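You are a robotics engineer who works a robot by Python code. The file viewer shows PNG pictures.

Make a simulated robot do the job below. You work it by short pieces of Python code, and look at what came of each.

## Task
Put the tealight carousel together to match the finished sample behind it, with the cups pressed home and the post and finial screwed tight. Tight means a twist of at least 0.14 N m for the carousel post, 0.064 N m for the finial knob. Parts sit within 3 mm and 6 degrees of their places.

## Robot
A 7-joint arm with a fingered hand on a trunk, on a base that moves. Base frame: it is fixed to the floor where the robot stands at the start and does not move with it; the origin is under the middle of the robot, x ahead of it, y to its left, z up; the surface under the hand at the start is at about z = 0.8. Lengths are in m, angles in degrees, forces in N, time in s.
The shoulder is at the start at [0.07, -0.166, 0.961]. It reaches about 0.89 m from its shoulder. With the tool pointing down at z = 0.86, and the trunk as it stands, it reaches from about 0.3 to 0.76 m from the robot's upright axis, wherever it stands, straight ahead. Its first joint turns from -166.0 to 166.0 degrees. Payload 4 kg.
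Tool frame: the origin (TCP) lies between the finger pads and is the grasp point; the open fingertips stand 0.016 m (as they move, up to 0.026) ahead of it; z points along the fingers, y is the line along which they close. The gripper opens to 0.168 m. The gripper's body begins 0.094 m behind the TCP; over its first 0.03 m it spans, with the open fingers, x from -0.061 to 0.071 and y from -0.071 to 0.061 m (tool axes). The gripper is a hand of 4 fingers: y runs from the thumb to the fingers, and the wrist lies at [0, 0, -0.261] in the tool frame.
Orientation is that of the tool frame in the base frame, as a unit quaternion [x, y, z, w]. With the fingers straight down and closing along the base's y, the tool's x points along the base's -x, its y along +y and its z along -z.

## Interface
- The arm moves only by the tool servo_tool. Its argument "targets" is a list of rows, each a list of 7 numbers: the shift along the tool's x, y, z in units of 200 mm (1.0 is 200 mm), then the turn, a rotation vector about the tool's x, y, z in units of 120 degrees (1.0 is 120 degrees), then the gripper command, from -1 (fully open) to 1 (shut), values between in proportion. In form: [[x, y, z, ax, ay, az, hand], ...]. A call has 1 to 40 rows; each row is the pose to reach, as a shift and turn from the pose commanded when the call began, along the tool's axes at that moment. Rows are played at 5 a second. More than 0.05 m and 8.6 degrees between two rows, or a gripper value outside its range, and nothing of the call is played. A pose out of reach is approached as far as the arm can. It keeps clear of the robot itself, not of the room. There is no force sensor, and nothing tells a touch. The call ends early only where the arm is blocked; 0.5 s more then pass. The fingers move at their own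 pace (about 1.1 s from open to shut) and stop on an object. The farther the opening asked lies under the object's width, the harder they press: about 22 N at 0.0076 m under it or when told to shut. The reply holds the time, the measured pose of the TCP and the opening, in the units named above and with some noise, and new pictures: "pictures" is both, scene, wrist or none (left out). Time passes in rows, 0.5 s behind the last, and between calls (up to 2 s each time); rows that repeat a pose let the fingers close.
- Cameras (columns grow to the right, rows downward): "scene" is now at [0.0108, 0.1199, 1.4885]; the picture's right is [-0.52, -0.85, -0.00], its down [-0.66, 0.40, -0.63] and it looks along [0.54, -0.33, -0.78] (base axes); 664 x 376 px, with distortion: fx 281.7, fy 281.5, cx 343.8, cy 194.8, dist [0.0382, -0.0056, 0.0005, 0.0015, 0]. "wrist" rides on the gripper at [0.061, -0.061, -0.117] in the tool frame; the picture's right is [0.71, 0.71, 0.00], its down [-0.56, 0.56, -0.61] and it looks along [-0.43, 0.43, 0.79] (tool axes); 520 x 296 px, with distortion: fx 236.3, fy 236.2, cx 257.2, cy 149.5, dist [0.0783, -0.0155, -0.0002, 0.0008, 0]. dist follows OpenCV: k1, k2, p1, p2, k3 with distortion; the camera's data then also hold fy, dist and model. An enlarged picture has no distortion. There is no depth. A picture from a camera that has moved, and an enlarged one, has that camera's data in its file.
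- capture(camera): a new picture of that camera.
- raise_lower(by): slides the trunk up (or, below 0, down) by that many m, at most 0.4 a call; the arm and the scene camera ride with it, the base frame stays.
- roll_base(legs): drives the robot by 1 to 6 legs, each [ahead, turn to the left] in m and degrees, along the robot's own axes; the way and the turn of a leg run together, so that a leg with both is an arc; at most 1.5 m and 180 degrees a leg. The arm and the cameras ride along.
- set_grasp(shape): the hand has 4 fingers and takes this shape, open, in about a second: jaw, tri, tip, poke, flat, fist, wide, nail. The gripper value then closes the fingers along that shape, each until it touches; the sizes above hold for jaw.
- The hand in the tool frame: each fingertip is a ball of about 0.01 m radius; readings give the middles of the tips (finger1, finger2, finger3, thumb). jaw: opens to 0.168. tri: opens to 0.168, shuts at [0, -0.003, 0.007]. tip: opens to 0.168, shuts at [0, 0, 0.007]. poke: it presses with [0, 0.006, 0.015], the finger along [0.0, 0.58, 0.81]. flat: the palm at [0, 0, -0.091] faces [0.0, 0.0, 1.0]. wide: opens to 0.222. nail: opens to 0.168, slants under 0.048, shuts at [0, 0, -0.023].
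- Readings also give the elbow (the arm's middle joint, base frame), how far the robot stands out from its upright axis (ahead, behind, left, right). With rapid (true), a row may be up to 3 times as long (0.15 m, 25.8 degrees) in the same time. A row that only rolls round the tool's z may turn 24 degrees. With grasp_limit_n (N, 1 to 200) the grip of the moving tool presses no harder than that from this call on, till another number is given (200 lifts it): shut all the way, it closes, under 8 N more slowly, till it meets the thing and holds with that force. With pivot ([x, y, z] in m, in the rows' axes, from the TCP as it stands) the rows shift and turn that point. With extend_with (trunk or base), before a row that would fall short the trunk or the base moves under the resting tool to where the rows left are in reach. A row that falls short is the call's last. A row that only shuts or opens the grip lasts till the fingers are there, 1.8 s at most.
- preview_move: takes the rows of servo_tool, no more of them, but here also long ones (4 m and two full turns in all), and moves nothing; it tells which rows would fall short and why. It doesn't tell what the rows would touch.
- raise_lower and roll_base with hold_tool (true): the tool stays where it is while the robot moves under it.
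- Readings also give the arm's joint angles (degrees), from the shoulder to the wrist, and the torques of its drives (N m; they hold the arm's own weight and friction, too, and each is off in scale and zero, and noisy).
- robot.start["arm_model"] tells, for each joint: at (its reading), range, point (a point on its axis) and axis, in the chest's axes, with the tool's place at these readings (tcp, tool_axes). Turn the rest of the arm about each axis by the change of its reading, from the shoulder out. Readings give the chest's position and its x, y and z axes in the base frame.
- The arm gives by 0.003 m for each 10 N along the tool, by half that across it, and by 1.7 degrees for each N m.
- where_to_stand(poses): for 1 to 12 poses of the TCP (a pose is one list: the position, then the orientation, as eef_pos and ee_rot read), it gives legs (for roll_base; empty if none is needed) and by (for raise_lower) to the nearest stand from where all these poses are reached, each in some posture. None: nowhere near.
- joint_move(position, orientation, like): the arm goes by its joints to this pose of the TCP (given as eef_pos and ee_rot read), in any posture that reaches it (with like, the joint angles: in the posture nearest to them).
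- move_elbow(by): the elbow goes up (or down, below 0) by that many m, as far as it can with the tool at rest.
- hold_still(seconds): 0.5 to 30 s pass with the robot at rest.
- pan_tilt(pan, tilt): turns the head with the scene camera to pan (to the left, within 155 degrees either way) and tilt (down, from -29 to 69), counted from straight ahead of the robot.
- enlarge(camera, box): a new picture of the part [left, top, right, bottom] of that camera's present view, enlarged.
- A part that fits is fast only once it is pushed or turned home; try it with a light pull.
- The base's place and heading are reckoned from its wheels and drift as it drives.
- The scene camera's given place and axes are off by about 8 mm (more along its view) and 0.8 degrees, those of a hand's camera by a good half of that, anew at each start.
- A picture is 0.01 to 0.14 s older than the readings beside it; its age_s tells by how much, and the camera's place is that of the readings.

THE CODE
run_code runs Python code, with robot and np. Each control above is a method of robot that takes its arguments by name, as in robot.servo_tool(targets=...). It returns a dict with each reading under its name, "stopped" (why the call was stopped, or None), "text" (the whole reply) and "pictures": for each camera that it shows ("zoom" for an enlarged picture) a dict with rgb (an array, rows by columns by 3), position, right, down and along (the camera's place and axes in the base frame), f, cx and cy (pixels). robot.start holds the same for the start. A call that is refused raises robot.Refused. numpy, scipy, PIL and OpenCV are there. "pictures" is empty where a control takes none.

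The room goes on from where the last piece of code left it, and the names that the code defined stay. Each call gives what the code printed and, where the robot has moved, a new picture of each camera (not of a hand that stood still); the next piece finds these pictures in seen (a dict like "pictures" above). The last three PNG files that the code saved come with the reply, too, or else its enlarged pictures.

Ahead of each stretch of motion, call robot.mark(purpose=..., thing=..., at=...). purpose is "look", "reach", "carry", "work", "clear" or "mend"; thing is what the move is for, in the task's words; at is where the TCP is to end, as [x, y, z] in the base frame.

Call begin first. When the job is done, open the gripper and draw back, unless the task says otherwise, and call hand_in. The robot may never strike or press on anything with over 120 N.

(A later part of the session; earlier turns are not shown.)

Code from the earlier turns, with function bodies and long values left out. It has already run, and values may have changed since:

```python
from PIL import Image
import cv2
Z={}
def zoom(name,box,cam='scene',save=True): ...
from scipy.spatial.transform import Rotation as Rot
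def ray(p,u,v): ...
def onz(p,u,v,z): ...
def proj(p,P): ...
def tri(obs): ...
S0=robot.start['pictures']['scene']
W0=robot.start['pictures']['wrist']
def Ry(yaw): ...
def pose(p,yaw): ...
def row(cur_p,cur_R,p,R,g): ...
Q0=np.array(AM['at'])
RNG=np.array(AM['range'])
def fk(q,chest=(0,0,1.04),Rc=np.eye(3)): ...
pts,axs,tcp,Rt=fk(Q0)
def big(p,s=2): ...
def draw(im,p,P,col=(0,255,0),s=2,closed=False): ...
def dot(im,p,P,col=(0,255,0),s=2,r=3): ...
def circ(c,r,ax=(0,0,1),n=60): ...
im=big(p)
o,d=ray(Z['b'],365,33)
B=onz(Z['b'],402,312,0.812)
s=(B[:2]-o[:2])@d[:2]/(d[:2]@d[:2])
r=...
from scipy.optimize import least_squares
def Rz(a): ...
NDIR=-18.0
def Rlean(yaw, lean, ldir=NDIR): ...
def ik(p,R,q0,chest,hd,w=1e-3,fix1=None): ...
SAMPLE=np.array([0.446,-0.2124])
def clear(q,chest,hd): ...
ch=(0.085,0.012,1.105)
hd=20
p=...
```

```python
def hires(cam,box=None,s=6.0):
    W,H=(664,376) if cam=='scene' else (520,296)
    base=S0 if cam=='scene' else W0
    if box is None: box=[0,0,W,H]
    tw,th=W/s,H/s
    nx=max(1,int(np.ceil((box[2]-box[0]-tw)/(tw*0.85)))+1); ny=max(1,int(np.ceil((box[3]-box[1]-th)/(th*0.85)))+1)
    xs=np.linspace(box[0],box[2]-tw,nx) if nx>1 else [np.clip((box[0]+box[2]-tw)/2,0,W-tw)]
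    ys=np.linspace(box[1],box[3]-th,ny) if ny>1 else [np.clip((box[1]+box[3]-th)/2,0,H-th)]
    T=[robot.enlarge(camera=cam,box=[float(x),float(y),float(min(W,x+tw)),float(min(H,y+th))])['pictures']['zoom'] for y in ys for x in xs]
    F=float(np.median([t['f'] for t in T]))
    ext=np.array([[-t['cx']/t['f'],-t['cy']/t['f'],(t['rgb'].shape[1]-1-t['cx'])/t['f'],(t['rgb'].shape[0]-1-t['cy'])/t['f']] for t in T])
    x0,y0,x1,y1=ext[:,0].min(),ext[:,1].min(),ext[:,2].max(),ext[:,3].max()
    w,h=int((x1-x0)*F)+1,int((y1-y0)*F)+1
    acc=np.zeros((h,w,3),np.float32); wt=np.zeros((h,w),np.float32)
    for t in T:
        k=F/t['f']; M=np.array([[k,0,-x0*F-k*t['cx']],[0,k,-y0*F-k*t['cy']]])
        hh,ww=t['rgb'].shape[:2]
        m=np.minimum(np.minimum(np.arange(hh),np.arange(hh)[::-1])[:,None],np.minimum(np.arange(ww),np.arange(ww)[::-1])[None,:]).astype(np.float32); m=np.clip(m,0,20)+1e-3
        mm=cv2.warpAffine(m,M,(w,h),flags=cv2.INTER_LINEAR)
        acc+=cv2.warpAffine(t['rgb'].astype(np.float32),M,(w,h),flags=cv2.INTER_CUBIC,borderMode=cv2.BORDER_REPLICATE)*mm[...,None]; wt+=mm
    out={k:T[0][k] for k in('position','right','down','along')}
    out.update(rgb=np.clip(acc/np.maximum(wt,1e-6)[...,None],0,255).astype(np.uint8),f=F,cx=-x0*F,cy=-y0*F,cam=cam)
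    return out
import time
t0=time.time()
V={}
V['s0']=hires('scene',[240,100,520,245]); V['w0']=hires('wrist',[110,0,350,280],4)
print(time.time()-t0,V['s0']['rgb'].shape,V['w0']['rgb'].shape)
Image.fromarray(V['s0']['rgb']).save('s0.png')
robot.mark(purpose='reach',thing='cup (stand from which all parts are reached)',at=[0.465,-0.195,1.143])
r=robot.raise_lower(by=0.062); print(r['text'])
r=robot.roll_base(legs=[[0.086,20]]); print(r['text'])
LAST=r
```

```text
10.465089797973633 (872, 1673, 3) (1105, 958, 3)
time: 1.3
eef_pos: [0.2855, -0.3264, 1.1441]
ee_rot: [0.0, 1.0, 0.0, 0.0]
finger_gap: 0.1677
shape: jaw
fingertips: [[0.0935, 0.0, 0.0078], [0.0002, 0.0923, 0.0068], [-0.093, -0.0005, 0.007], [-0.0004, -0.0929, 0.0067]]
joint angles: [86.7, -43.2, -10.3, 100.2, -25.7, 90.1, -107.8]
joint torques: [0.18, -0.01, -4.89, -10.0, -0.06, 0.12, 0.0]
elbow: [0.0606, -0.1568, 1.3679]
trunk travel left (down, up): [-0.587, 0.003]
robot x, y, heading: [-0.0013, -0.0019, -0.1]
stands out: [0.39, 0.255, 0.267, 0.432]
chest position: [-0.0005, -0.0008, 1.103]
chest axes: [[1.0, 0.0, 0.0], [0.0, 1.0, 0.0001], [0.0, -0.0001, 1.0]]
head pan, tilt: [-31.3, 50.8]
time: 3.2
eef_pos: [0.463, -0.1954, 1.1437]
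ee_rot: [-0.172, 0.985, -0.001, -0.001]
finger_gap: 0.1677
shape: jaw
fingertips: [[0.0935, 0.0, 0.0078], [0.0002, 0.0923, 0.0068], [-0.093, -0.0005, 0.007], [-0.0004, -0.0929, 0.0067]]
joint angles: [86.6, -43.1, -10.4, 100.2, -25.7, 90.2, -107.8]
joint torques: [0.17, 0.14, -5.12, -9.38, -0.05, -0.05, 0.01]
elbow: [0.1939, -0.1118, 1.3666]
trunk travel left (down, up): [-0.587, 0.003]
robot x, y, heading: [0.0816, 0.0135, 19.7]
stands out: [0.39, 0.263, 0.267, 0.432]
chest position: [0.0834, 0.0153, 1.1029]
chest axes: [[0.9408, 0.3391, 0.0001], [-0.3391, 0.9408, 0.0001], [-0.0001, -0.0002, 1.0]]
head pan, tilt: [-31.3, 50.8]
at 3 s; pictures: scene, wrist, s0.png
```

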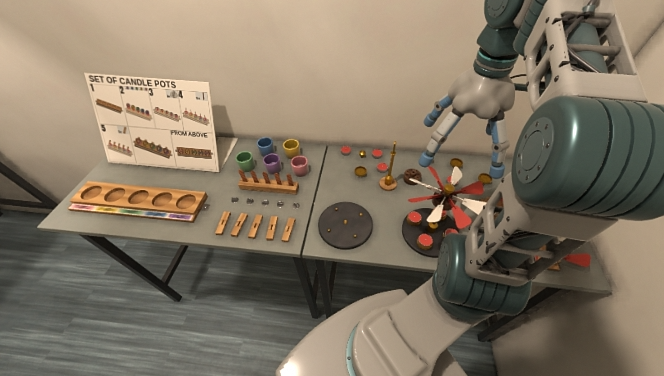

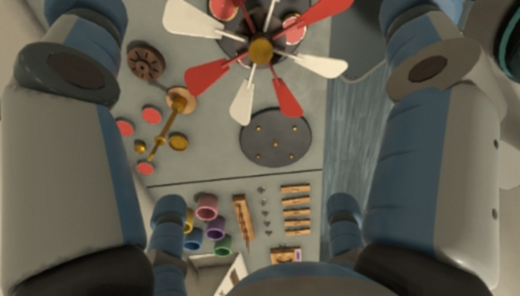

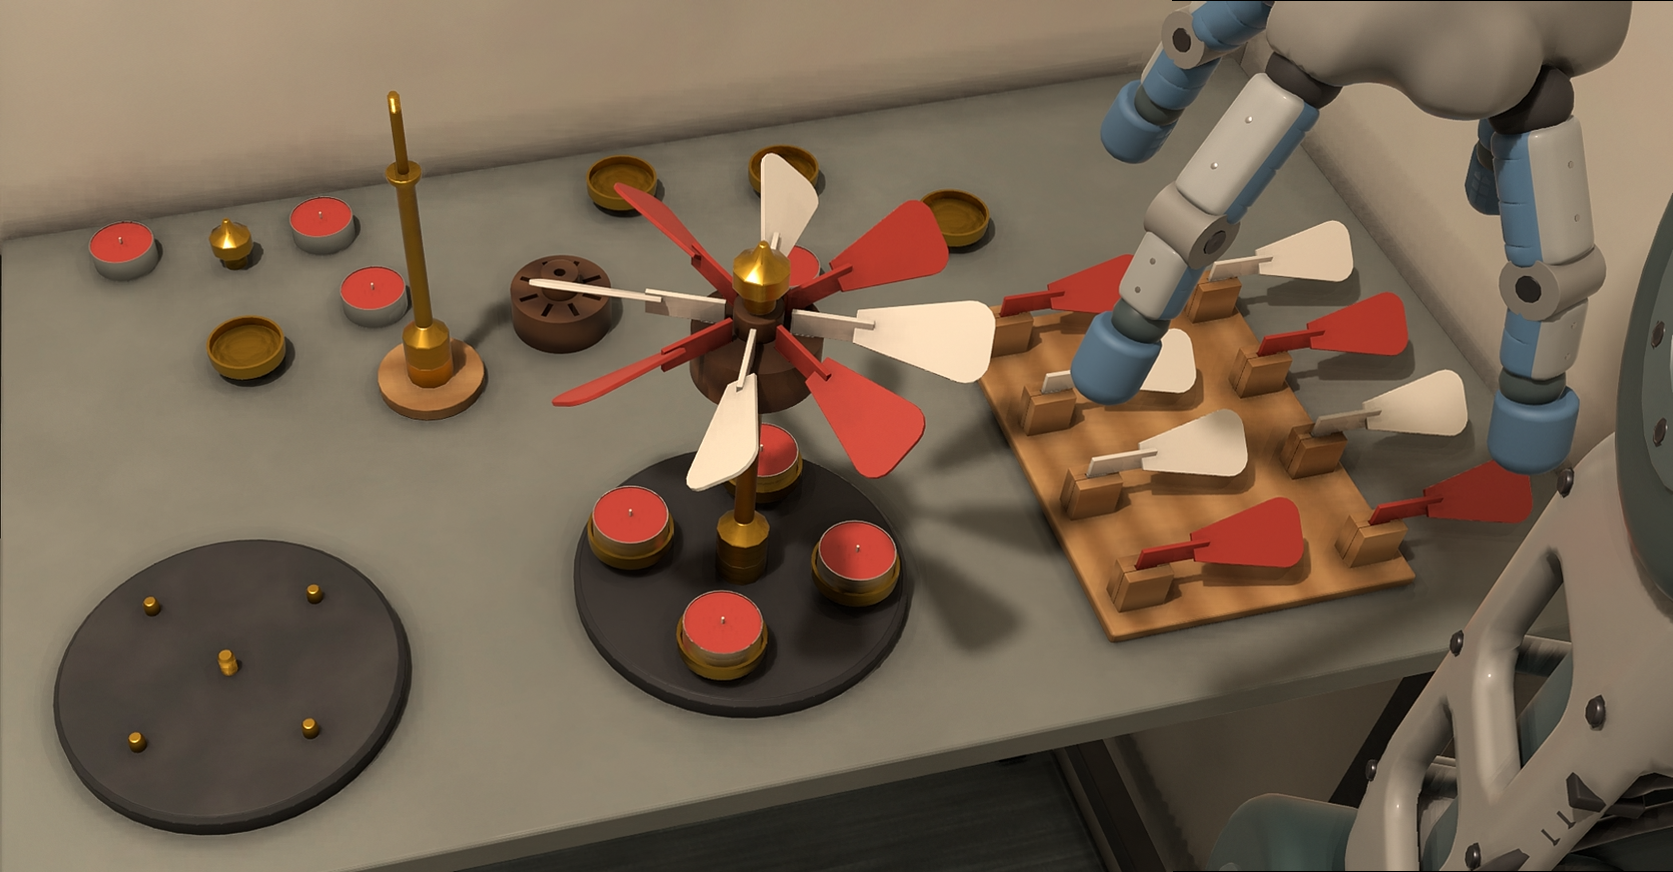

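```python
RD={'0':robot.start,'1':LAST}
V['s1']=hires('scene',[305,130,500,262]); V['w1']=hires('wrist',[105,0,330,190],5)
Image.fromarray(V['s1']['rgb']).save('s1.png');Image.fromarray(V['w1']['rgb']).save('w1.png');Image.fromarray(V['w0']['rgb']).save('w0.png')
print({k:v for k,v in V['s1'].items() if k!='rgb'},{k:v for k,v in V['w1'].items() if k!='rgb'})
```

```text
{'position': array([0.0526, 0.1314, 1.5506]), 'right': array([-0.1991, -0.98  , -0.0002]), 'down': array([-0.7597,  0.1545, -0.6316]), 'along': array([ 0.619 , -0.1256, -0.7753]), 'f': 1695.0, 'cx': np.float64(233.46169747799894), 'cy': np.float64(389.53664875081216), 'cam': 'scene'} {'position': array([ 0.4241, -0.2743,  1.2606]), 'right': array([-0.905 ,  0.4253, -0.0006]), 'down': array([0.3359, 0.7156, 0.6126]), 'along': array([ 0.2609,  0.5542, -0.7904]), 'f': 1186.9, 'cx': np.float64(753.331055166005), 'cy': np.float64(733.8206144367665), 'cam': 'wrist'}
at 3 s; pictures: s1.png, w1.png, w0.png
```

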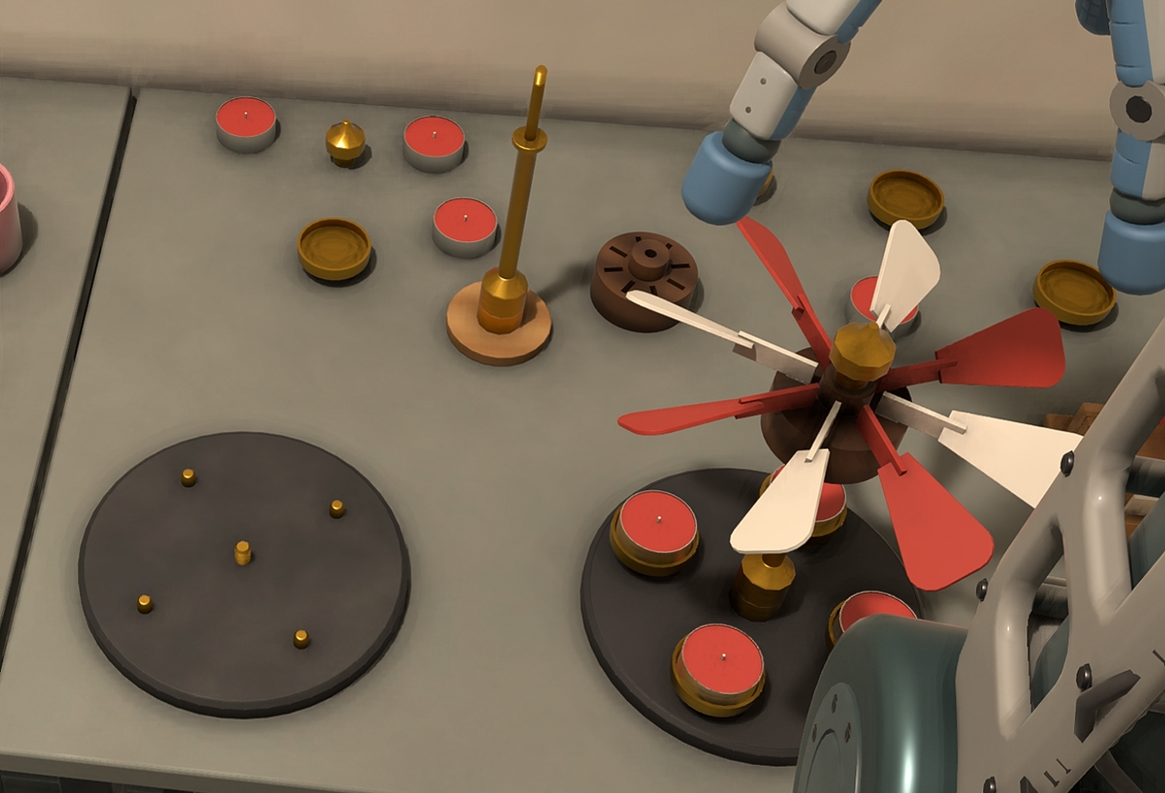

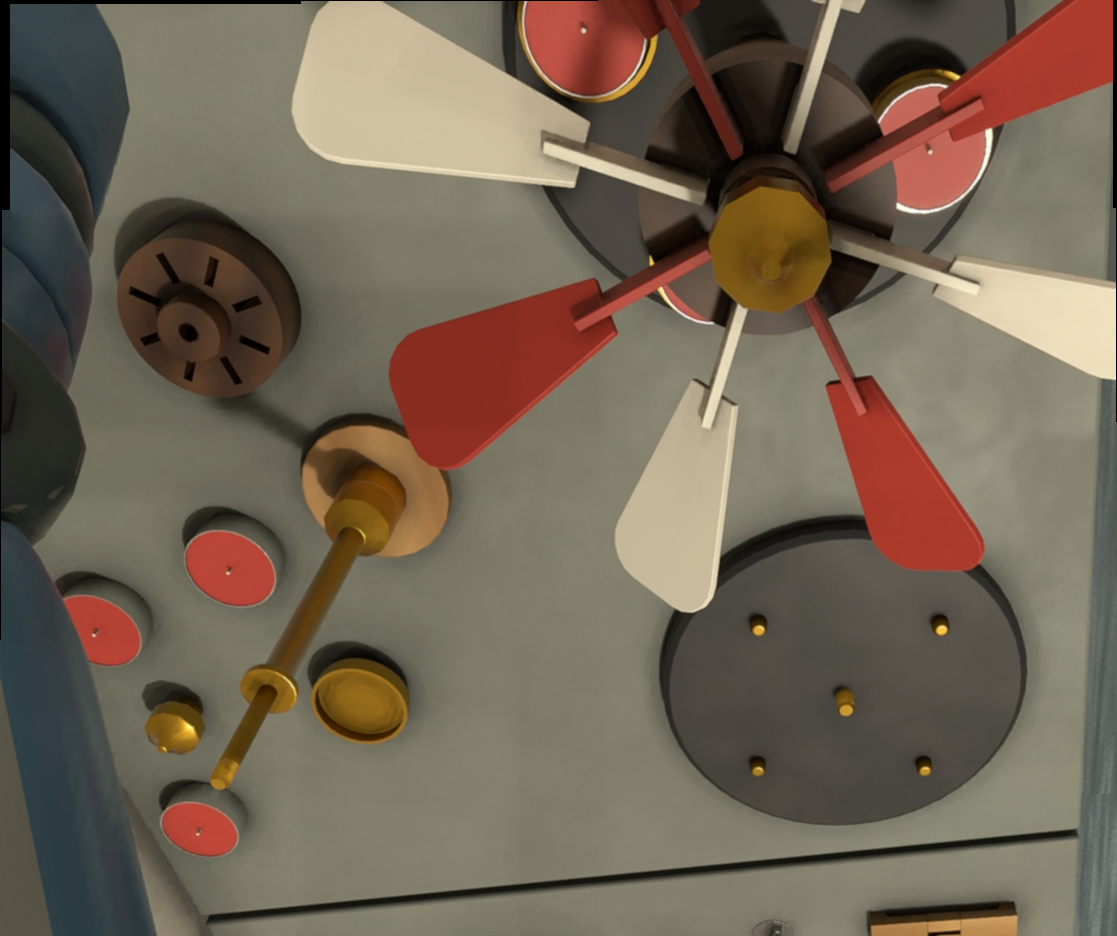

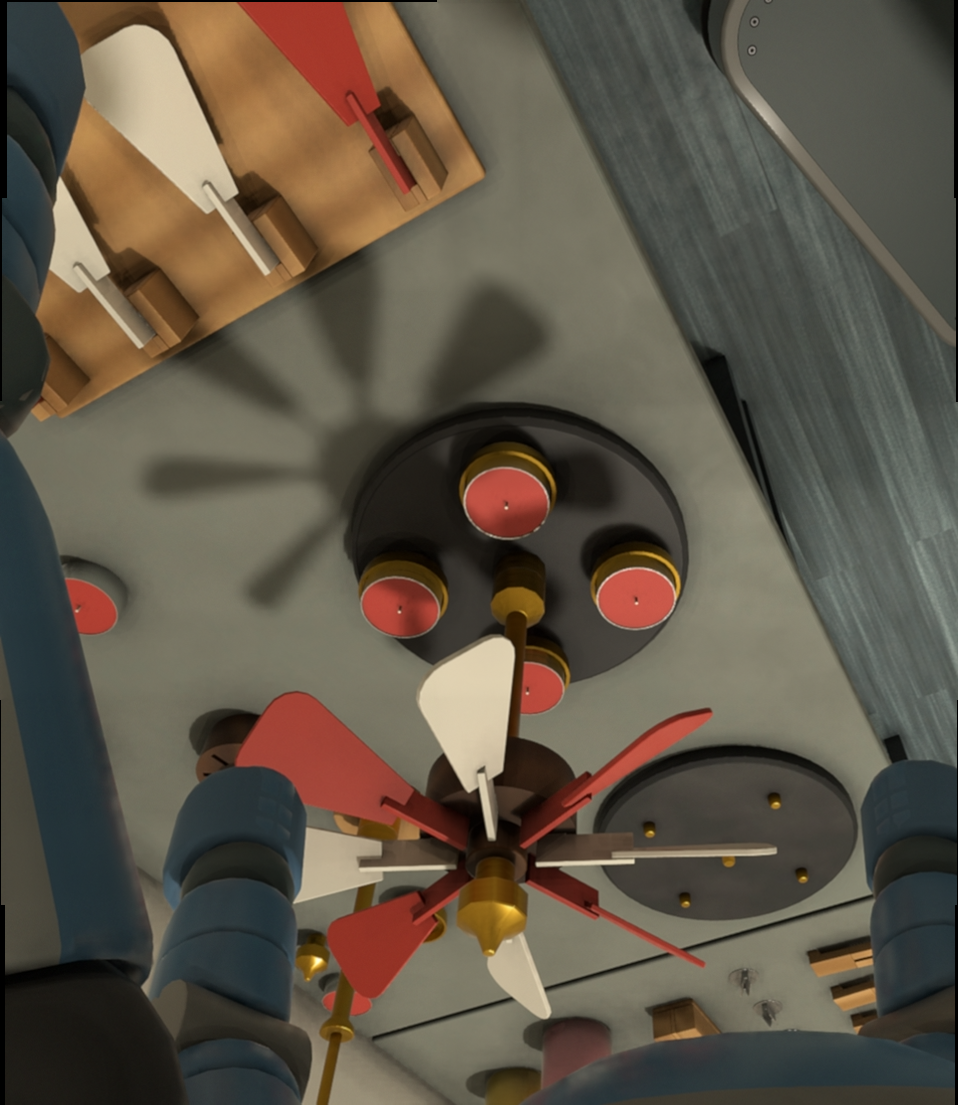

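```python
OBS={
's0':dict(p1=(151,602),p2=(314,589),p3=(310,724),p4=(136,738),stud=(226,656),t1=(121,238),t2=(320,212),t3=(372,284),sl=(631,511),sf=(723,619),sr=(858,547),fin=(227,221),post=(393,94),hub=(561,272),sfin=(764,243)),
's1':dict(p1=(188,474),p2=(337,505),p3=(301,635),p4=(144,600),stud=(242,547),t1=(245,113),t2=(434,132),t3=(465,216),sl=(659,518),sf=(724,656),fin=(346,123),post=(541,68),hub=(651,254)),
'w1':dict(p2=(758,627),p3=(941,627),p1=(758,768),p4=(924,768),stud=(846,708),t3=(228,571),t2=(95,633),t1=(198,832),fin=(162,750),post=(219,781),hub=(188,332),sb=(583,30),sf=(930,152),sfin=(771,269)),
'w0':dict(p2=(650,832),p3=(775,803),p1=(686,903),p4=(803,877),stud=(729,863),sr=(506,507),sb=(400,610),sf=(636,602),sl=(528,693),sfin=(489,953),fin=(311,978))}
def crops(items,half=20,s=5,ncol=8,name='c.png'):
    ims=[]
    for v,lab,(u,w) in items:
        p=V[v] if isinstance(v,str) else v
        M=np.array([[s,0,(half-u)*s+ (s-1)/2],[0,s,(half-w)*s+(s-1)/2]],float)
        im=cv2.warpAffine(p['rgb'],M,((2*half+1)*s,(2*half+1)*s),flags=cv2.INTER_CUBIC)
        c=int(half*s+(s-1)/2)
        for a,b in(((c-12,c),(c-4,c)),((c+4,c),(c+12,c)),((c,c-12),(c,c-4)),((c,c+4),(c,c+12))): cv2.line(im,a,b,(0,255,0),1)
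        cv2.putText(im,lab,(2,12),0,0.45,(255,255,255),1); ims.append(im)
    while len(ims)%ncol: ims.append(np.zeros_like(ims[0]))
    Image.fromarray(np.vstack([np.hstack(ims[i:i+ncol]) for i in range(0,len(ims),ncol)])).save(name)
crops([(v,v+' '+k,uv) for v in OBS for k,uv in OBS[v].items()],half=14,ncol=10)
```

```text
at 3 s; pictures: c.png
```

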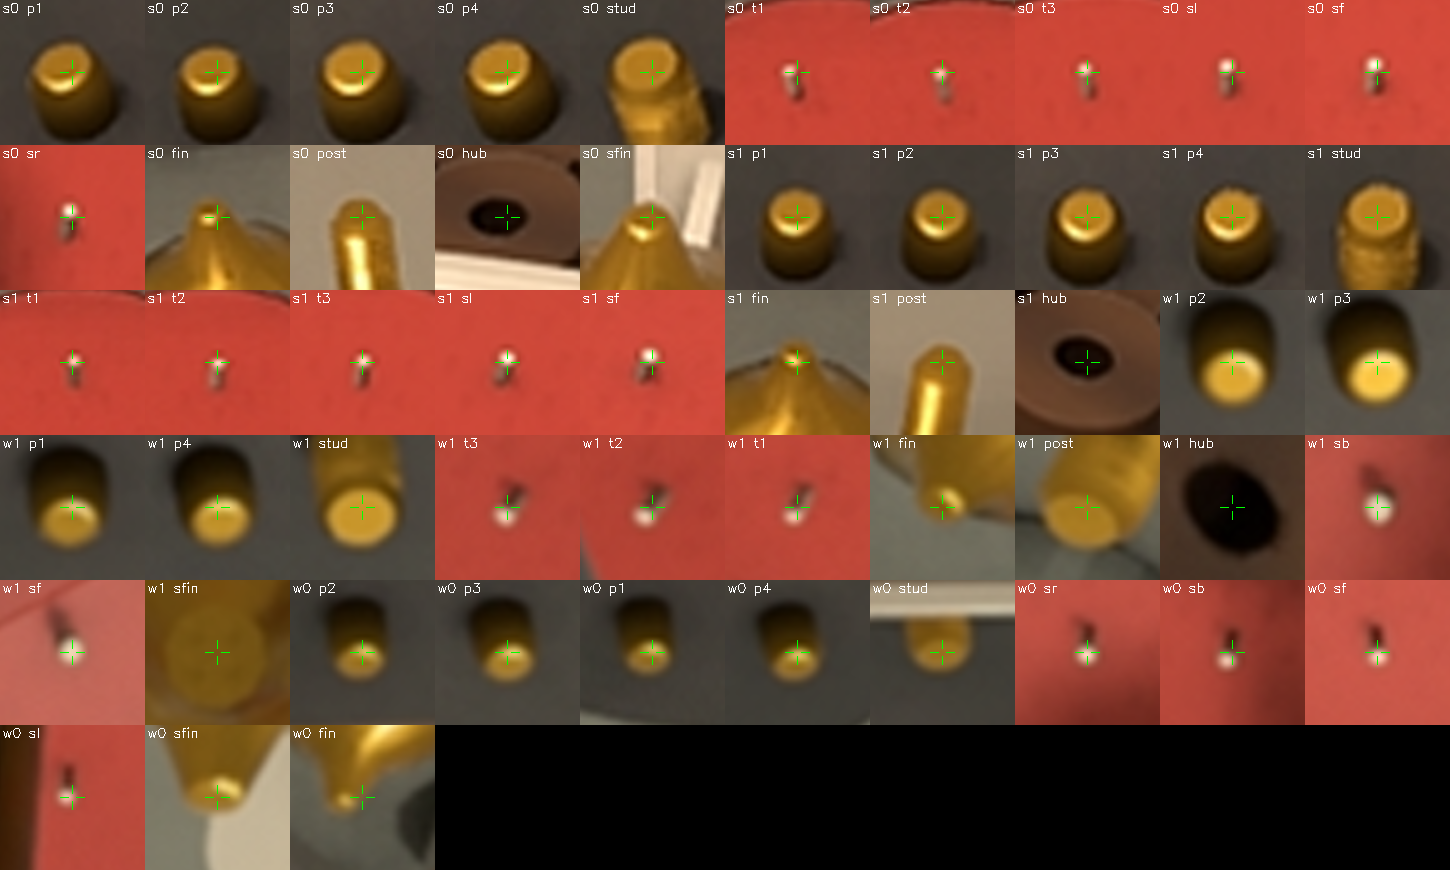

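```python
D={'s0':dict(p1=(-1.8,-1.8),p2=(-1,-1.2),p3=(-1.6,-2),p4=(-1.4,-2.2),stud=(-1.4,-2),t1=(-1.4,0),t3=(-.4,-.6),sl=(-1.2,-1.2),sf=(-.8,-1.4),sr=(-.6,-1.2),fin=(-1.4,-1.4),post=(-.2,-1.8),hub=(-1.8,0),sfin=(-1.4,-.4)),
's1':dict(p1=(-.4,-1.8),p2=(-.4,-1.8),p3=(-.2,-1.8),p4=(0,-1.4),stud=(0,-1.6),t1=(.2,-.2),t2=(.2,0),t3=(0,-.2),sl=(0,-.8),sf=(-.6,-1.2),fin=(0,-1.8),post=(.2,-1.4),hub=(-.8,-.8)),
'w1':dict(p2=(.2,3.8),p3=(.4,3.4),p1=(-.4,3.8),p4=(.6,3.6),stud=(-.2,2),t3=(-.4,1.8),t2=(-1.4,1.8),t1=(-.8,1.8),fin=(-.4,-.2),post=(-1,3),sb=(.2,.2),sf=(0,-.2),sfin=(-.4,.6)),
'w0':dict(p2=(-.4,2.4),p3=(.4,2.6),p1=(-.8,1.6),p4=(-.4,2.8),stud=(-.4,.6),sr=(0,.6),sb=(-1,1.6),sf=(0,.8),sl=(-1.2,0),sfin=(-1.2,.2),fin=(-3.8,1.2))}
for v in D:
    for k,d in D[v].items(): OBS[v][k]=(OBS[v][k][0]+d[0],OBS[v][k][1]+d[1])
for v in V: V[v]['stand']=0 if v[1]=='0' else 1
def camR(p):
    M=np.array([p['right'],p['down'],p['along']],float).T
    U,_,Wt=np.linalg.svd(M); return U@Wt
CAL={'scene':np.zeros(6),'wrist':np.zeros(6),'G':np.zeros(6)}; VN={}; LM={}
def corr(p,cal=None,vn=None):
    cal=cal or CAL
    R=camR(p); o=np.array(p['position'],float); c=cal[p['cam']]
    if vn is not None:
        piv=o+R@np.array([0,0,0.145]) if p['cam']=='wrist' else o
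        dR=Rot.from_rotvec(vn[3:]).as_matrix(); o=piv+dR@(o-piv)+vn[:3]; R=dR@R
    o=o+R@c[:3]; R=R@Rot.from_rotvec(c[3:]).as_matrix()
    if p.get('stand',1)==0:
        G=Rot.from_rotvec(cal['G'][3:]).as_matrix(); o=G@o+cal['G'][:3]; R=G@R
    q=dict(p); q.update(position=o,right=R[:,0],down=R[:,1],along=R[:,2]); return q
def C(v): return corr(V[v],CAL,VN.get(v))
def tipsW(r): return Rot.from_quat(r['ee_rot']).apply(np.array(r['fingertips']))+r['eef_pos']
KNOWN=[('s0',tipsW(RD['0'])[1],(1108,370),6),('s0',tipsW(RD['0'])[0],(1531,438),6),('s0',tipsW(RD['0'])[2],(1133,133),6),('s1',tipsW(RD['1'])[1],(718,190),6),('s1',tipsW(RD['1'])[0],(1139,260),6)]
EXTRA=[]; LEVEL=[['p1','p2','p3','p4'],['t1','t2','t3'],['sl','sf','sr','sb']]
def ba(verbose=True):
    views=list(OBS); names=sorted({k for v in views for k in OBS[v]})
    for k in names:
        if k not in LM: LM[k]=tri([(C(v),*OBS[v][k]) for v in views if k in OBS[v]])[0]
    x0=np.concatenate([CAL['scene'],CAL['wrist'],CAL['G']]+[VN.get(v,np.zeros(6)) for v in views]+[LM[k] for k in names])
    def un(x):
        cal={'scene':x[:6],'wrist':x[6:12],'G':x[12:18]}
        vn={v:x[18+6*i:24+6*i] for i,v in enumerate(views)}; o=18+6*len(views)
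        return cal,vn,{k:x[o+3*i:o+3*i+3] for i,k in enumerate(names)}
    d=np.radians(1)
    def f(x,rep=False):
        cal,vn,lm=un(x); e=[cal['scene']/[.005,.005,.008,.6*d,.6*d,.6*d],cal['wrist']/[.003,.003,.004,.35*d,.35*d,.35*d],cal['G']/[.004,.004,.0005,.03*d,.03*d,.4*d]]
        cs={v:corr(V[v],cal,vn[v]) for v in views}
        for v in views:
            e.append(vn[v]/([.0005]*3+[.12*d]*3 if V[v]['cam']=='wrist' else [.0004]*3+[.03*d]*3))
            ks=list(OBS[v]); r=proj(cs[v],np.array([lm[k] for k in ks]))-np.array([OBS[v][k] for k in ks]); e.append(r.ravel()/0.6)
            if rep: print(v,'rms px',np.sqrt((r**2).mean()).round(2),'max',ks[np.abs(r).max(1).argmax()],np.abs(r).max().round(1),'noise mm/deg',(vn[v][:3]*1e3).round(2),np.degrees(vn[v][3:]).round(2))
        for v,P,uv,s in KNOWN:
            if V[v]['stand']==0: P=Rot.from_rotvec(cal['G'][3:]).apply(P)+cal['G'][:3]
            e.append((proj(cs[v],P)[0]-uv)/s)
            if rep: print('known',v,proj(cs[v],P)[0]-uv)
        for L in LEVEL:
            z=np.array([lm[k][2] for k in L if k in lm]); e.append((z-z.mean())/0.0001)
        for g in EXTRA: e.append(np.atleast_1d(g(cal,cs,lm)))
        return np.concatenate(e)
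    s=least_squares(f,x0,x_scale=1e-3,loss='soft_l1',f_scale=2.0)
    cal,vn,lm=un(s.x); CAL.update(cal); VN.update(vn); LM.update(lm)
    cov=np.linalg.inv(s.jac.T@s.jac); sd=np.sqrt(np.diag(cov)); sc,_,sl=un(sd)
    if verbose:
        f(s.x,True)
        for k in cal: print(k,(cal[k][:3]*1e3).round(2),np.degrees(cal[k][3:]).round(2),'+-',(sc[k][:3]*1e3).round(2),np.degrees(sc[k][3:]).round(2))
        for k in names: print(k,lm[k],(sl[k]*1e3).round(1))
ba()
```

```text
s0 rms px 0.16 max t2 0.5 noise mm/deg [0.32 0.03 0.06] [ 0.01 -0.02  0.01]
s1 rms px 0.19 max p3 0.5 noise mm/deg [-0.28 -0.14 -0.09] [-0.01  0.01 -0.01]
w1 rms px 0.11 max t2 0.2 noise mm/deg [ 0.59  0.27 -0.06] [ 0.02 -0.02 -0.05]
w0 rms px 0.15 max sl 0.3 noise mm/deg [-0.66 -0.06  0.01] [0.03 0.03 0.01]
known s0 [ 6.6417 -0.4085]
known s0 [-7.8252  2.496 ]
known s0 [4.9557 2.9127]
known s1 [ 4.0106 -1.6673]
known s1 [-8.3563 -1.1399]
scene [ 1.51  1.67 10.39] [-0.28 -0.7  -0.15] +- [2.95 1.98 4.61] [0.14 0.22 0.23]
wrist [-0.14 -0.5   3.44] [-0.18  0.04  0.51] +- [2.49 1.87 1.77] [0.14 0.23 0.25]
G [-0.38  1.01  0.19] [ 0.   -0.   -0.15] +- [1.59 1.52 0.46] [0.03 0.03 0.06]
fin [ 0.8138 -0.0823  0.8331] [4.9 2.8 4.2]
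hub [ 0.6682 -0.2258  0.836 ] [3.7 2.5 4.1]
p1 [0.5791 0.0581 0.82  ] [3.3 2.4 4.2]
p2 [ 0.5443 -0.0143  0.82  ] [3.  2.  4.2]
p3 [0.472  0.0206 0.82  ] [2.7 2.  4.2]
p4 [0.5068 0.0929 0.82  ] [3.  2.4 4.2]
post [ 0.6613 -0.1373  0.9936] [3.4 2.2 2.9]
sb [ 0.4931 -0.2458  0.8416] [2.5 2.3 3.8]
sf [ 0.41   -0.1682  0.8416] [2.2 1.9 3.8]
sfin [ 0.4517 -0.2071  1.0217] [2.2 1.9 2.6]
sl [ 0.4903 -0.1656  0.8416] [2.5 1.9 3.8]
sr [ 0.4127 -0.2484  0.8416] [2.2 2.2 3.8]
stud [0.5257 0.0394 0.8243] [3.  2.2 4.1]
t1 [ 0.8497 -0.0263  0.8182] [5.2 3.  4.3]
t2 [ 0.8087 -0.1383  0.8182] [4.8 2.8 4.3]
t3 [ 0.7345 -0.1373  0.8182] [4.2 2.5 4.3]
at 3 s; pictures: none, as the robot has not moved
```

```python
def view(p,c,half,s,curves=(),pts=()):
    p=C(p) if isinstance(p,str) else p
    u,w=proj(p,c)[0] if len(c)==3 else c
    hx,hy=(half,half) if np.isscalar(half) else half
    q=dict(p); q['f']=p['f']*s; q['cx']=(p['cx']-u)*s+hx*s; q['cy']=(p['cy']-w)*s+hy*s
    M=np.array([[s,0,(hx-u)*s],[0,s,(hy-w)*s]],float)
    im=cv2.warpAffine(p['rgb'],M,(int(2*hx*s),int(2*hy*s)),flags=cv2.INTER_CUBIC)
    q['rgb']=im.copy()
    cols=[(0,255,0),(0,255,255),(255,0,255),(255,255,255),(80,140,255)]
    for i,cv in enumerate(curves):
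        uv=proj(q,cv)
        if len(uv)>12:
            for a in uv: cv2.circle(im,tuple(np.round(a*16).astype(int)),12,cols[i%5],-1,cv2.LINE_AA,4)
        else: cv2.polylines(im,[np.round(uv*16).astype(np.int32)],False,cols[i%5],1,cv2.LINE_AA,4)
    for P in pts: dot(im,q,P,s=1)
    view.last=q
    return im
def sheet(ims,ncol,name='o.png'):
    h=max(i.shape[0] for i in ims); w=max(i.shape[1] for i in ims)
    ims=[np.pad(i,((0,h-i.shape[0]),(0,w-i.shape[1]),(0,0))) for i in ims]
    while len(ims)%ncol: ims.append(np.zeros_like(ims[0]))
    Image.fromarray(np.vstack([np.hstack(ims[i:i+ncol]) for i in range(0,len(ims),ncol)])).save(name)
c1,_=tri([(C('s1'),334.5,242.5),(C('w1'),360,707),(C('s0'),245,341)]); print(c1,_)
ims=[view(v,c1,60,4,[circ(c1,0.022,n=24),circ(c1-[0,0,0.01],0.022,n=24)]) for v in('s0','s1','w1')]
t=LM['t3']-[0,0,0.003]
ims+=[view(v,t,60,4,[circ(t,0.019,n=24),circ(t-[0,0,0.015],0.019,n=24)]) for v in('s0','s1','w1')]
sheet(ims,3)
```

```text
[ 0.7275 -0.0555  0.8187] [0.0003, 0.0001, 0.0002]
at 3 s; pictures: o.png
```

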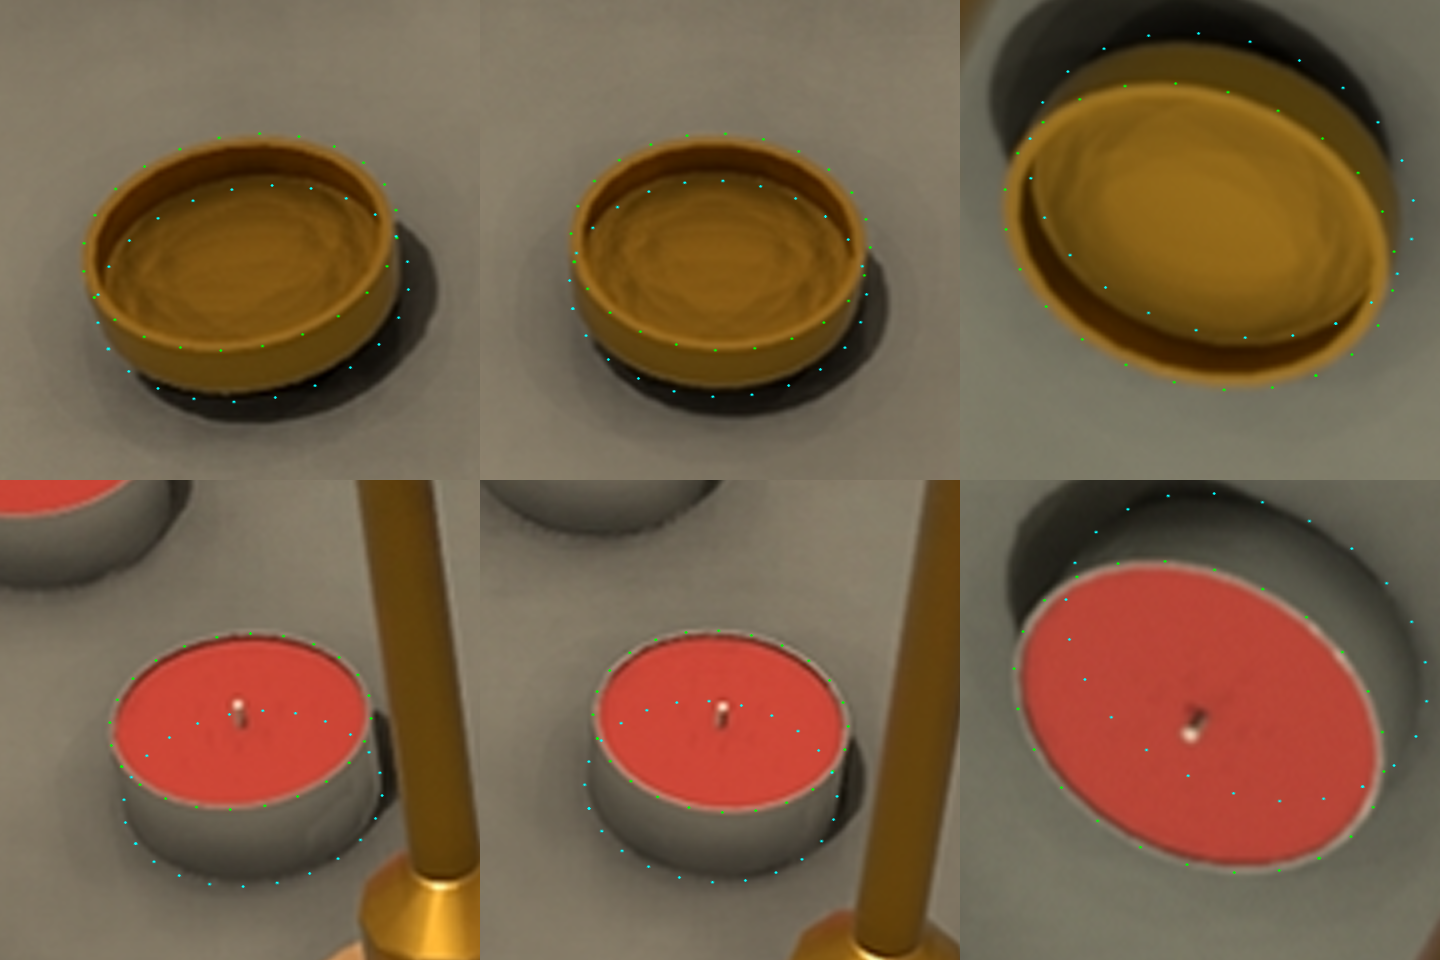

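```python
V['s1L']=hires('scene',[0,120,230,260],4); V['s1L']['stand']=1
V['s1R']=hires('scene',[480,200,664,376],4); V['s1R']['stand']=1
Image.fromarray((np.clip((V['s1L']['rgb']/255.)**0.7,0,1)*255).astype(np.uint8)).save('a.png')
Image.fromarray((np.clip((V['s1R']['rgb']/255.)**0.7,0,1)*255).astype(np.uint8)).save('b.png')
```

```text
at 3 s; pictures: a.png, b.png
```

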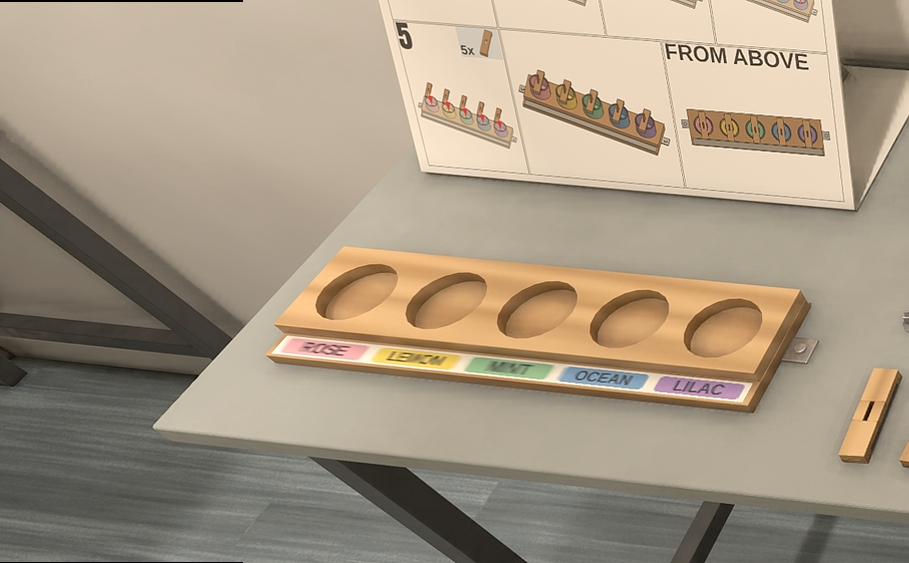

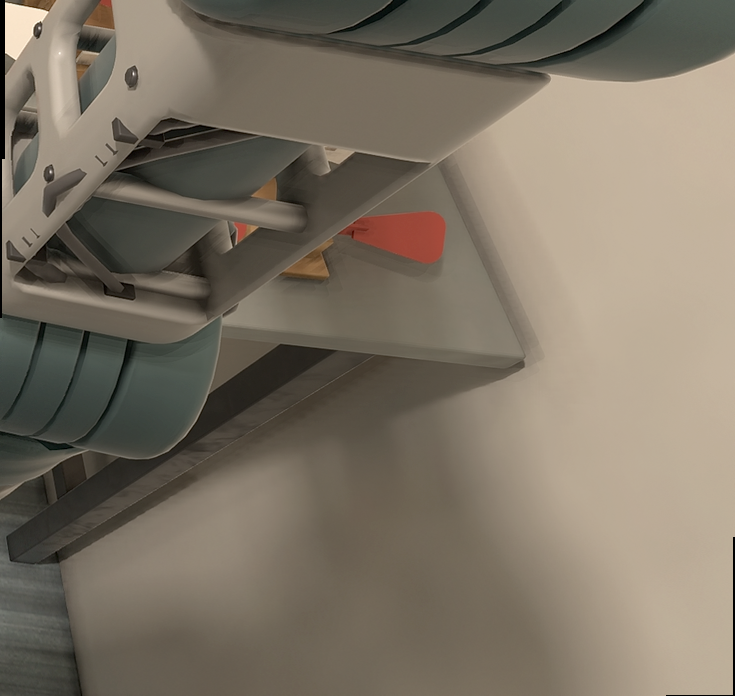

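```python
ZT=0.801
L=C('s1L');Rr=C('s1R');s1=C('s1');s0=C('s0')
fe=np.array([onz(L,153,427,ZT),onz(L,900,507,ZT),onz(s1,0,754,ZT),onz(s1,560,786,ZT),onz(Rr,524,358,ZT)]); print(fe)
d=fe[0,:2]-fe[-1,:2]; tt=d/np.linalg.norm(d); nn=np.array([tt[1],-tt[0]]); NDIR=np.degrees(np.arctan2(nn[1],nn[0])); print(NDIR)
def nt(P): P=np.array(P); return np.stack([P[...,:2]@nn,P[...,:2]@tt],-1)
print('front',nt(fe))
print('back',nt([onz(L,850,66,ZT),onz(s1,0,77,ZT),onz(s1,130,87,ZT),onz(s1,380,108,ZT),onz(s1,620,125,ZT),onz(s1,1000,154,ZT),onz(s0,700,132,ZT),onz(s0,1140,63,ZT)]))
print('wall floor',nt([onz(L,40,359,0),onz(L,195,375,0)]))
print('right wall floor',nt([onz(Rr,60,565,0),onz(Rr,82,690,0)]),'right edge',nt([onz(Rr,524,358,ZT),onz(Rr,442,170,ZT)]))
cups={'c1':c1,'c2':onz(s0,621,178,0.8187),'c3':onz(s1,905.5,194.5,0.8187),'c4':onz(s1,1075,286,0.8187)}
print(onz(s0,785,168,0.8187),onz(s0,953,213,0.8187))
for k,P in {**cups,**LM}.items(): print(k,P,nt(P))
```

```text
[[ 0.7043  0.9587  0.801 ]
 [ 0.5202  0.3854  0.801 ]
 [ 0.4462  0.1732  0.801 ]
 [ 0.3785 -0.0843  0.801 ]
 [ 0.1992 -0.5898  0.801 ]]
-18.065140505912854
front [[ 0.3723  1.1298]
 [ 0.3751  0.5277]
 [ 0.3705  0.3031]
 [ 0.386   0.0373]
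 [ 0.3723 -0.499 ]]
back [[ 0.8477  0.7643]
 [ 0.8509  0.4058]
 [ 0.851   0.3189]
 [ 0.8495  0.1547]
 [ 0.8511  0.0011]
 [ 0.8516 -0.2351]
 [ 0.857  -0.13  ]
 [ 0.8611 -0.4372]]
wall floor [[0.8597 2.4983]
 [0.8608 2.2106]]
right wall floor [[ 0.4177 -0.5161]
 [ 0.2857 -0.5158]] right edge [[ 0.3723 -0.499 ]
 [ 0.5129 -0.5018]]
[ 0.6968 -0.4015  0.8187] [ 0.6085 -0.4633  0.8187]
c1 [ 0.7275 -0.0555  0.8187] [0.7089 0.1728]
c2 [ 0.7413 -0.3101  0.8187] [ 0.8009 -0.065 ]
c3 [ 0.699  -0.4011  0.8187] [ 0.7889 -0.1645]
c4 [ 0.6107 -0.4638  0.8187] [ 0.7244 -0.2515]
fin [ 0.8138 -0.0823  0.8331] [0.7992 0.1741]
hub [ 0.6682 -0.2258  0.836 ] [ 0.7053 -0.0075]
p1 [0.5791 0.0581 0.82  ] [0.5325 0.2348]
p2 [ 0.5443 -0.0143  0.82  ] [0.5219 0.1552]
p3 [0.472  0.0206 0.82  ] [0.4424 0.1659]
p4 [0.5068 0.0929 0.82  ] [0.4531 0.2455]
post [ 0.6613 -0.1373  0.9936] [0.6713 0.0746]
sb [ 0.4931 -0.2458  0.8416] [ 0.545  -0.0807]
sf [ 0.41   -0.1682  0.8416] [ 0.4419 -0.0328]
sfin [ 0.4517 -0.2071  1.0217] [ 0.4937 -0.0568]
sl [ 0.4903 -0.1656  0.8416] [ 0.5175 -0.0054]
sr [ 0.4127 -0.2484  0.8416] [ 0.4694 -0.1082]
stud [0.5257 0.0394 0.8243] [0.4875 0.2005]
t1 [ 0.8497 -0.0263  0.8182] [0.816  0.2385]
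t2 [ 0.8087 -0.1383  0.8182] [0.8117 0.1192]
t3 [ 0.7345 -0.1373  0.8182] [0.7409 0.0973]
at 3 s; pictures: none, as the robot has not moved
```

```python
from scipy.spatial.transform import Slerp
WALLN=0.860; WALLT=-0.512
def xy(n,t): return n*nn+t*tt
N3=np.array([*nn,0]); T3=np.array([*tt,0]); UP=np.array([0,0,1.])
CMD={'p':np.array([0.463,-0.1949,1.1437]),'yaw':19.82,'tilt':np.zeros(2),'gap':0.168}
LOG=[]
def RR(yaw,tilt=(0,0)): return Rot.from_rotvec(np.radians([tilt[0],tilt[1],0]))*Ry(yaw)
def leanv(lean,az=None):
    az=NDIR if az is None else az
    return lean*np.array([np.sin(np.radians(az)),-np.cos(np.radians(az))])
def st(c): return np.array([*c['p'],c['yaw'],*c['tilt'],c['gap']],float)
def plan(wps,v=0.04,w=8.0,blend=0.04,vend=None,acc=0.35):
    S=[st(CMD)]
    for wp in wps:
        s=S[-1].copy()
        if 'p' in wp: s[:3]=wp['p']
        if 'd' in wp: s[:3]+=wp['d']
        if 'yaw' in wp: s[3]=wp['yaw']
        if 'tilt' in wp: s[4:6]=wp['tilt']
        if 'gap' in wp: s[6]=wp['gap']
        S.append(s)
    S=np.array(S); vs=[wp.get('v',v) for wp in wps]
    D=[(S[0],vs[0])]
    def lin(a,b,vv):
        for u in np.linspace(0,1,40)[1:]: D.append((a+(b-a)*u,vv))
    cur=S[0]
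    for i in range(1,len(S)):
        if i<len(S)-1:
            b=wps[i-1].get('blend',blend); l0=np.linalg.norm(S[i,:3]-S[i-1,:3]); l1=np.linalg.norm(S[i+1,:3]-S[i,:3])
            a=S[i]+(S[i-1]-S[i])*min(0.5 if i>1 else 0.9,b/max(l0,1e-6)); c=S[i]+(S[i+1]-S[i])*min(0.5 if i<len(S)-2 else 0.9,b/max(l1,1e-6))
            lin(cur,a,vs[i-1])
            for u in np.linspace(0,1,30)[1:]: D.append(((1-u)**2*a+2*u*(1-u)*S[i]+u*u*c,vs[i-1]*(1-u)+vs[i]*u))
            cur=c
        else: lin(cur,S[i],vs[i-1])
    X=np.array([d[0] for d in D]); vv=np.array([d[1] for d in D])[1:]; dX=np.diff(X,axis=0)
    cost=np.maximum.reduce([np.linalg.norm(dX[:,:3],axis=1)/vv,np.linalg.norm(dX[:,3:6],axis=1)/w,np.abs(dX[:,6])/0.03])+1e-9
    s=np.concatenate([[0],np.cumsum(cost)]); L=s[-1]
    n=1
    while True:
        k=np.arange(n); sp=np.minimum(1,np.minimum((k+1)*acc+0.1,(n-k)*acc))
        if sp.sum()>=L: break
        n+=1
    ss=np.cumsum(sp)/sp.sum()*L
    return np.stack([np.interp(ss,s,X[:,j]) for j in range(7)],1)
GMAX=0.168
def rows_of(P,c=None):
    c=c or CMD; R=RR(c['yaw'],c['tilt'])
    return [row(c['p'],R,s[:3],RR(s[3],s[4:6]),np.clip(1-2*s[6]/GMAX,-1,1)) for s in P]
def play(P,quiet=False,**kw):
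    global LAST
    for i in range(0,len(P),40):
        Pi=P[i:i+40]; r=robot.servo_tool(targets=rows_of(Pi),**kw); s=Pi[-1]
        CMD.update(p=s[:3].copy(),yaw=float(s[3]),tilt=s[4:6].copy(),gap=float(s[6])); LAST=r
        e=np.array(r['eef_pos'])-CMD['p']; er=np.degrees((Rot.from_quat(r['ee_rot'])*RR(CMD['yaw'],CMD['tilt']).inv()).as_rotvec())
        LOG.append((st(CMD),{k:v for k,v in r.items() if k!='pictures'}))
        if not quiet or r['stopped']:
            print('t',r['time'],'rows',len(Pi),'cmd',CMD['p'],round(CMD['yaw'],1),'err mm',(e*1e3).round(1),'deg',er.round(2),'gap',r['finger_gap'],'stopped',r['stopped'])
            print('  q',r['joint angles'],'tau',r['joint torques'],'chest z',r['chest position'][2]); print('  tips',r['fingertips'])
        if r['stopped']: print(r['text']); raise RuntimeError('stopped')
    return r
def hand_pts(gap,shape='jaw'):
    r=gap/2+0.01; out=[]
    kn=0.035+0.5*r
    for i,d in enumerate(([1,0],[0,1],[-1,0],[0,-1])):
        d=np.array(d); poly=np.array([[*(d*0.04),-0.1],[*(d*kn),-0.04],[*(d*r),0.016]])
        if shape!='jaw' and i%2==0: poly=np.array([[*(d*0.04),-0.1],[*(d*0.09),-0.06],[*(d*0.124),-0.02]])
        for a,b,rad in((0,1,0.014),(1,2,0.0115)):
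            out+=[[*(poly[a]+(poly[b]-poly[a])*u),rad] for u in np.linspace(0,1,6)]
    for z in(-0.106,-0.12,-0.135):
        out+=[[0.043*np.cos(a),0.043*np.sin(a),z,0.015] for a in np.linspace(0,2*np.pi,24,endpoint=False)]
    out+=[[0.061,-0.061,-0.117,0.018],[0.061,-0.061,-0.135,0.018],[0,0,-0.18,0.04],[0,0,-0.22,0.05],[0,0,-0.261,0.055],[0,0,-0.11,0.019]]
    return np.array(out)
SAMPLE=LM['sfin'][:2].copy(); PLATE=LM['stud'][:2].copy()
OBST={'sample':(SAMPLE,0.105,0.94,1.0),'sample2':(SAMPLE,0.012,0.8,1.023),'sample3':(SAMPLE,0.09,0.8,0.842),'post':(LM['post'][:2].copy(),0.009,0.8,0.995)}
def check(P,shape='jaw',skip=()):
    res={}
    P=np.vstack([st(CMD),P]); P=np.array([P[i]+(P[i+1]-P[i])*u for i in range(len(P)-1) for u in(0.25,0.5,0.75,1)])
    for j,s in enumerate(P):
        H=hand_pts(s[6],shape); W=RR(s[3],s[4:6]).apply(H[:,:3])+s[:3]; rad=H[:,3]
        d={'wall':(WALLN-W[:,:2]@nn-rad).min(),'rwall':(W[:,:2]@tt-WALLT-rad).min(),'table':(W[:,2]-rad-ZT).min()}
        for k,(c,r,z0,z1) in OBST.items():
            if k in skip: continue
            a=np.linalg.norm(W[:,:2]-c,axis=1)-r; b=np.maximum(z0-W[:,2],W[:,2]-z1)
            d[k]=(np.where((a<0)&(b<0),np.maximum(a,b),np.hypot(np.maximum(a,0),np.maximum(b,0)))-rad).min()
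        for k in d:
            if k not in res or d[k]<res[k][0]: res[k]=(round(float(d[k]),4),j//4)
    print('rows',len(P)//4,{k:v for k,v in res.items() if v[0]<0.05})
YW=NDIR+45-180
P=plan([dict(p=[0.60,-0.03,1.09],yaw=-75,gap=0.09,blend=0.1),dict(p=[c1[0],c1[1]+0.01,0.99],yaw=YW+10,gap=0.056,blend=0.05),dict(p=[c1[0],c1[1],0.885],yaw=YW)])
check(P); print(robot.preview_move(targets=rows_of(P))['text'])
```

```text
rows 25 {'post': (0.0371, 24)}
every row is in reach
fingertips at the last pose, as now bent (base frame): [[0.81, -0.014, 0.878], [0.769, -0.139, 0.878], [0.644, -0.098, 0.878], [0.685, 0.027, 0.878]]
at 3 s; pictures: scene, wrist
```

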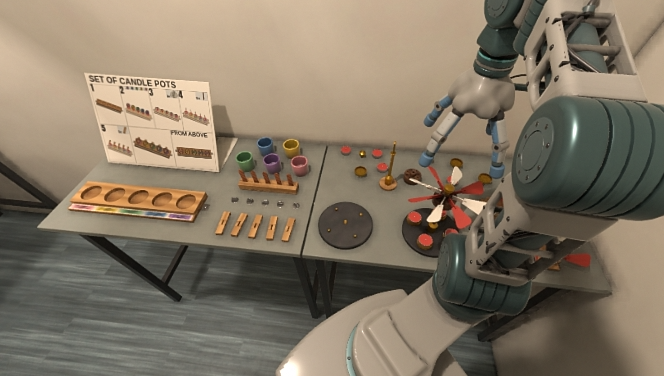

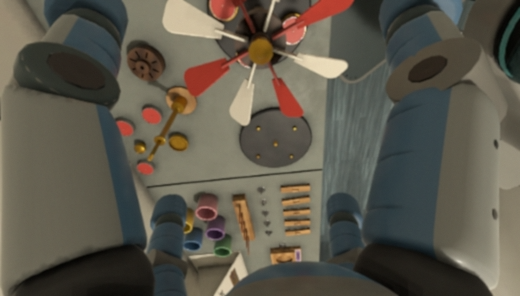

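```python
P=plan([dict(p=[0.60,-0.03,1.09],yaw=-75,gap=0.09,blend=0.1),dict(p=[c1[0],c1[1]+0.003,1.0],yaw=YW+18,gap=0.058,blend=0.05),dict(p=[c1[0],c1[1],0.93],yaw=YW)])
check(P)
robot.mark(purpose='reach',thing='cup',at=[float(c1[0]),float(c1[1]),0.83])
r=play(P)
```

```text
rows 24 {'post': (0.0333, 21)}
t 8.4 rows 24 cmd [ 0.7275 -0.0555  0.93  ] -153.1 err mm [-1.  -0.7 -0.7] deg [-0.03  0.11  0.03] gap 0.0572 stopped None
  q [29.3, -0.9, 31.0, 90.5, 0.2, 58.6, 54.3] tau [-0.05, -0.02, -11.96, -8.46, 0.05, -0.01, 0.03] chest z 1.1025
  tips [[0.0386, 0.0001, 0.0057], [-0.0004, 0.0386, 0.0066], [-0.0375, 0.0008, 0.0064], [-0.0001, -0.0379, 0.0071]]
at 8 s; pictures: scene, wrist
```

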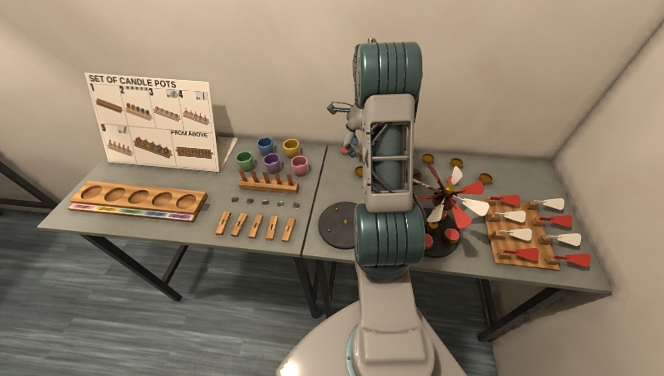

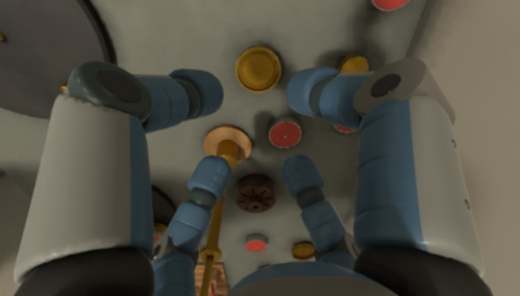

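```python
RD['2']=LAST
V['s2']=hires('scene',[410,140,620,290]); V['w2']=hires('wrist',[0,0,440,296],3)
Image.fromarray(V['s2']['rgb']).save('a.png');Image.fromarray(V['w2']['rgb']).save('b.png')
print({k:v for k,v in V['w2'].items() if k!='rgb'})
for k in LM: print(k,proj(C('w2'),LM[k])[0].round(1),proj(C('s2'),LM[k])[0].round(1))
print(proj(C('w2'),c1),proj(C('w2'),tipsW(LAST)))
```

```text
{'position': array([0.7521, 0.0255, 1.0459]), 'right': array([ 0.9508, -0.3098, -0.0023]), 'down': array([-0.2425, -0.7487,  0.617 ]), 'along': array([-0.193 , -0.5861, -0.787 ]), 'f': 719.55, 'cx': np.float64(754.4057071269488), 'cy': np.float64(444.2430453473859), 'cam': 'wrist'}
fin [1061.9  221.7] [-276.4   60.3]
hub [752.7 617.6] [ 30.  193.5]
p1 [ 84.4 -16.4] [-435.8  414. ]
p2 [192.9 269. ] [-285.6  445.5]
p3 [-71.1 239.6] [-321.7  576.6]
p4 [-254.8  -63.7] [-479.8  541.1]
post [589. 978.] [-79.1   5.8]
sb [439.3 720.2] [189.2 429.2]
sf [191.  665.7] [103.6 598. ]
sfin [  31.8 1243.5] [254.7 265.6]
sl [330.3 627.8] [ 38.7 459.4]
sr [311.9 749.4] [262.4 564.3]
stud [-13.4 128.3] [-381.   487.5]
t1 [1171.2  -42.4] [-377.7   52. ]
t2 [1043.5  353.7] [-187.4   71.7]
t3 [843.8 404.8] [-156.3  155.7]
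[[759.5568 210.6587]] [[913.1608 278.3784]
 [879.5909 500.6982]
 [646.0131 501.7144]
 [611.6202 280.1291]]
at 8 s; pictures: a.png, b.png
```

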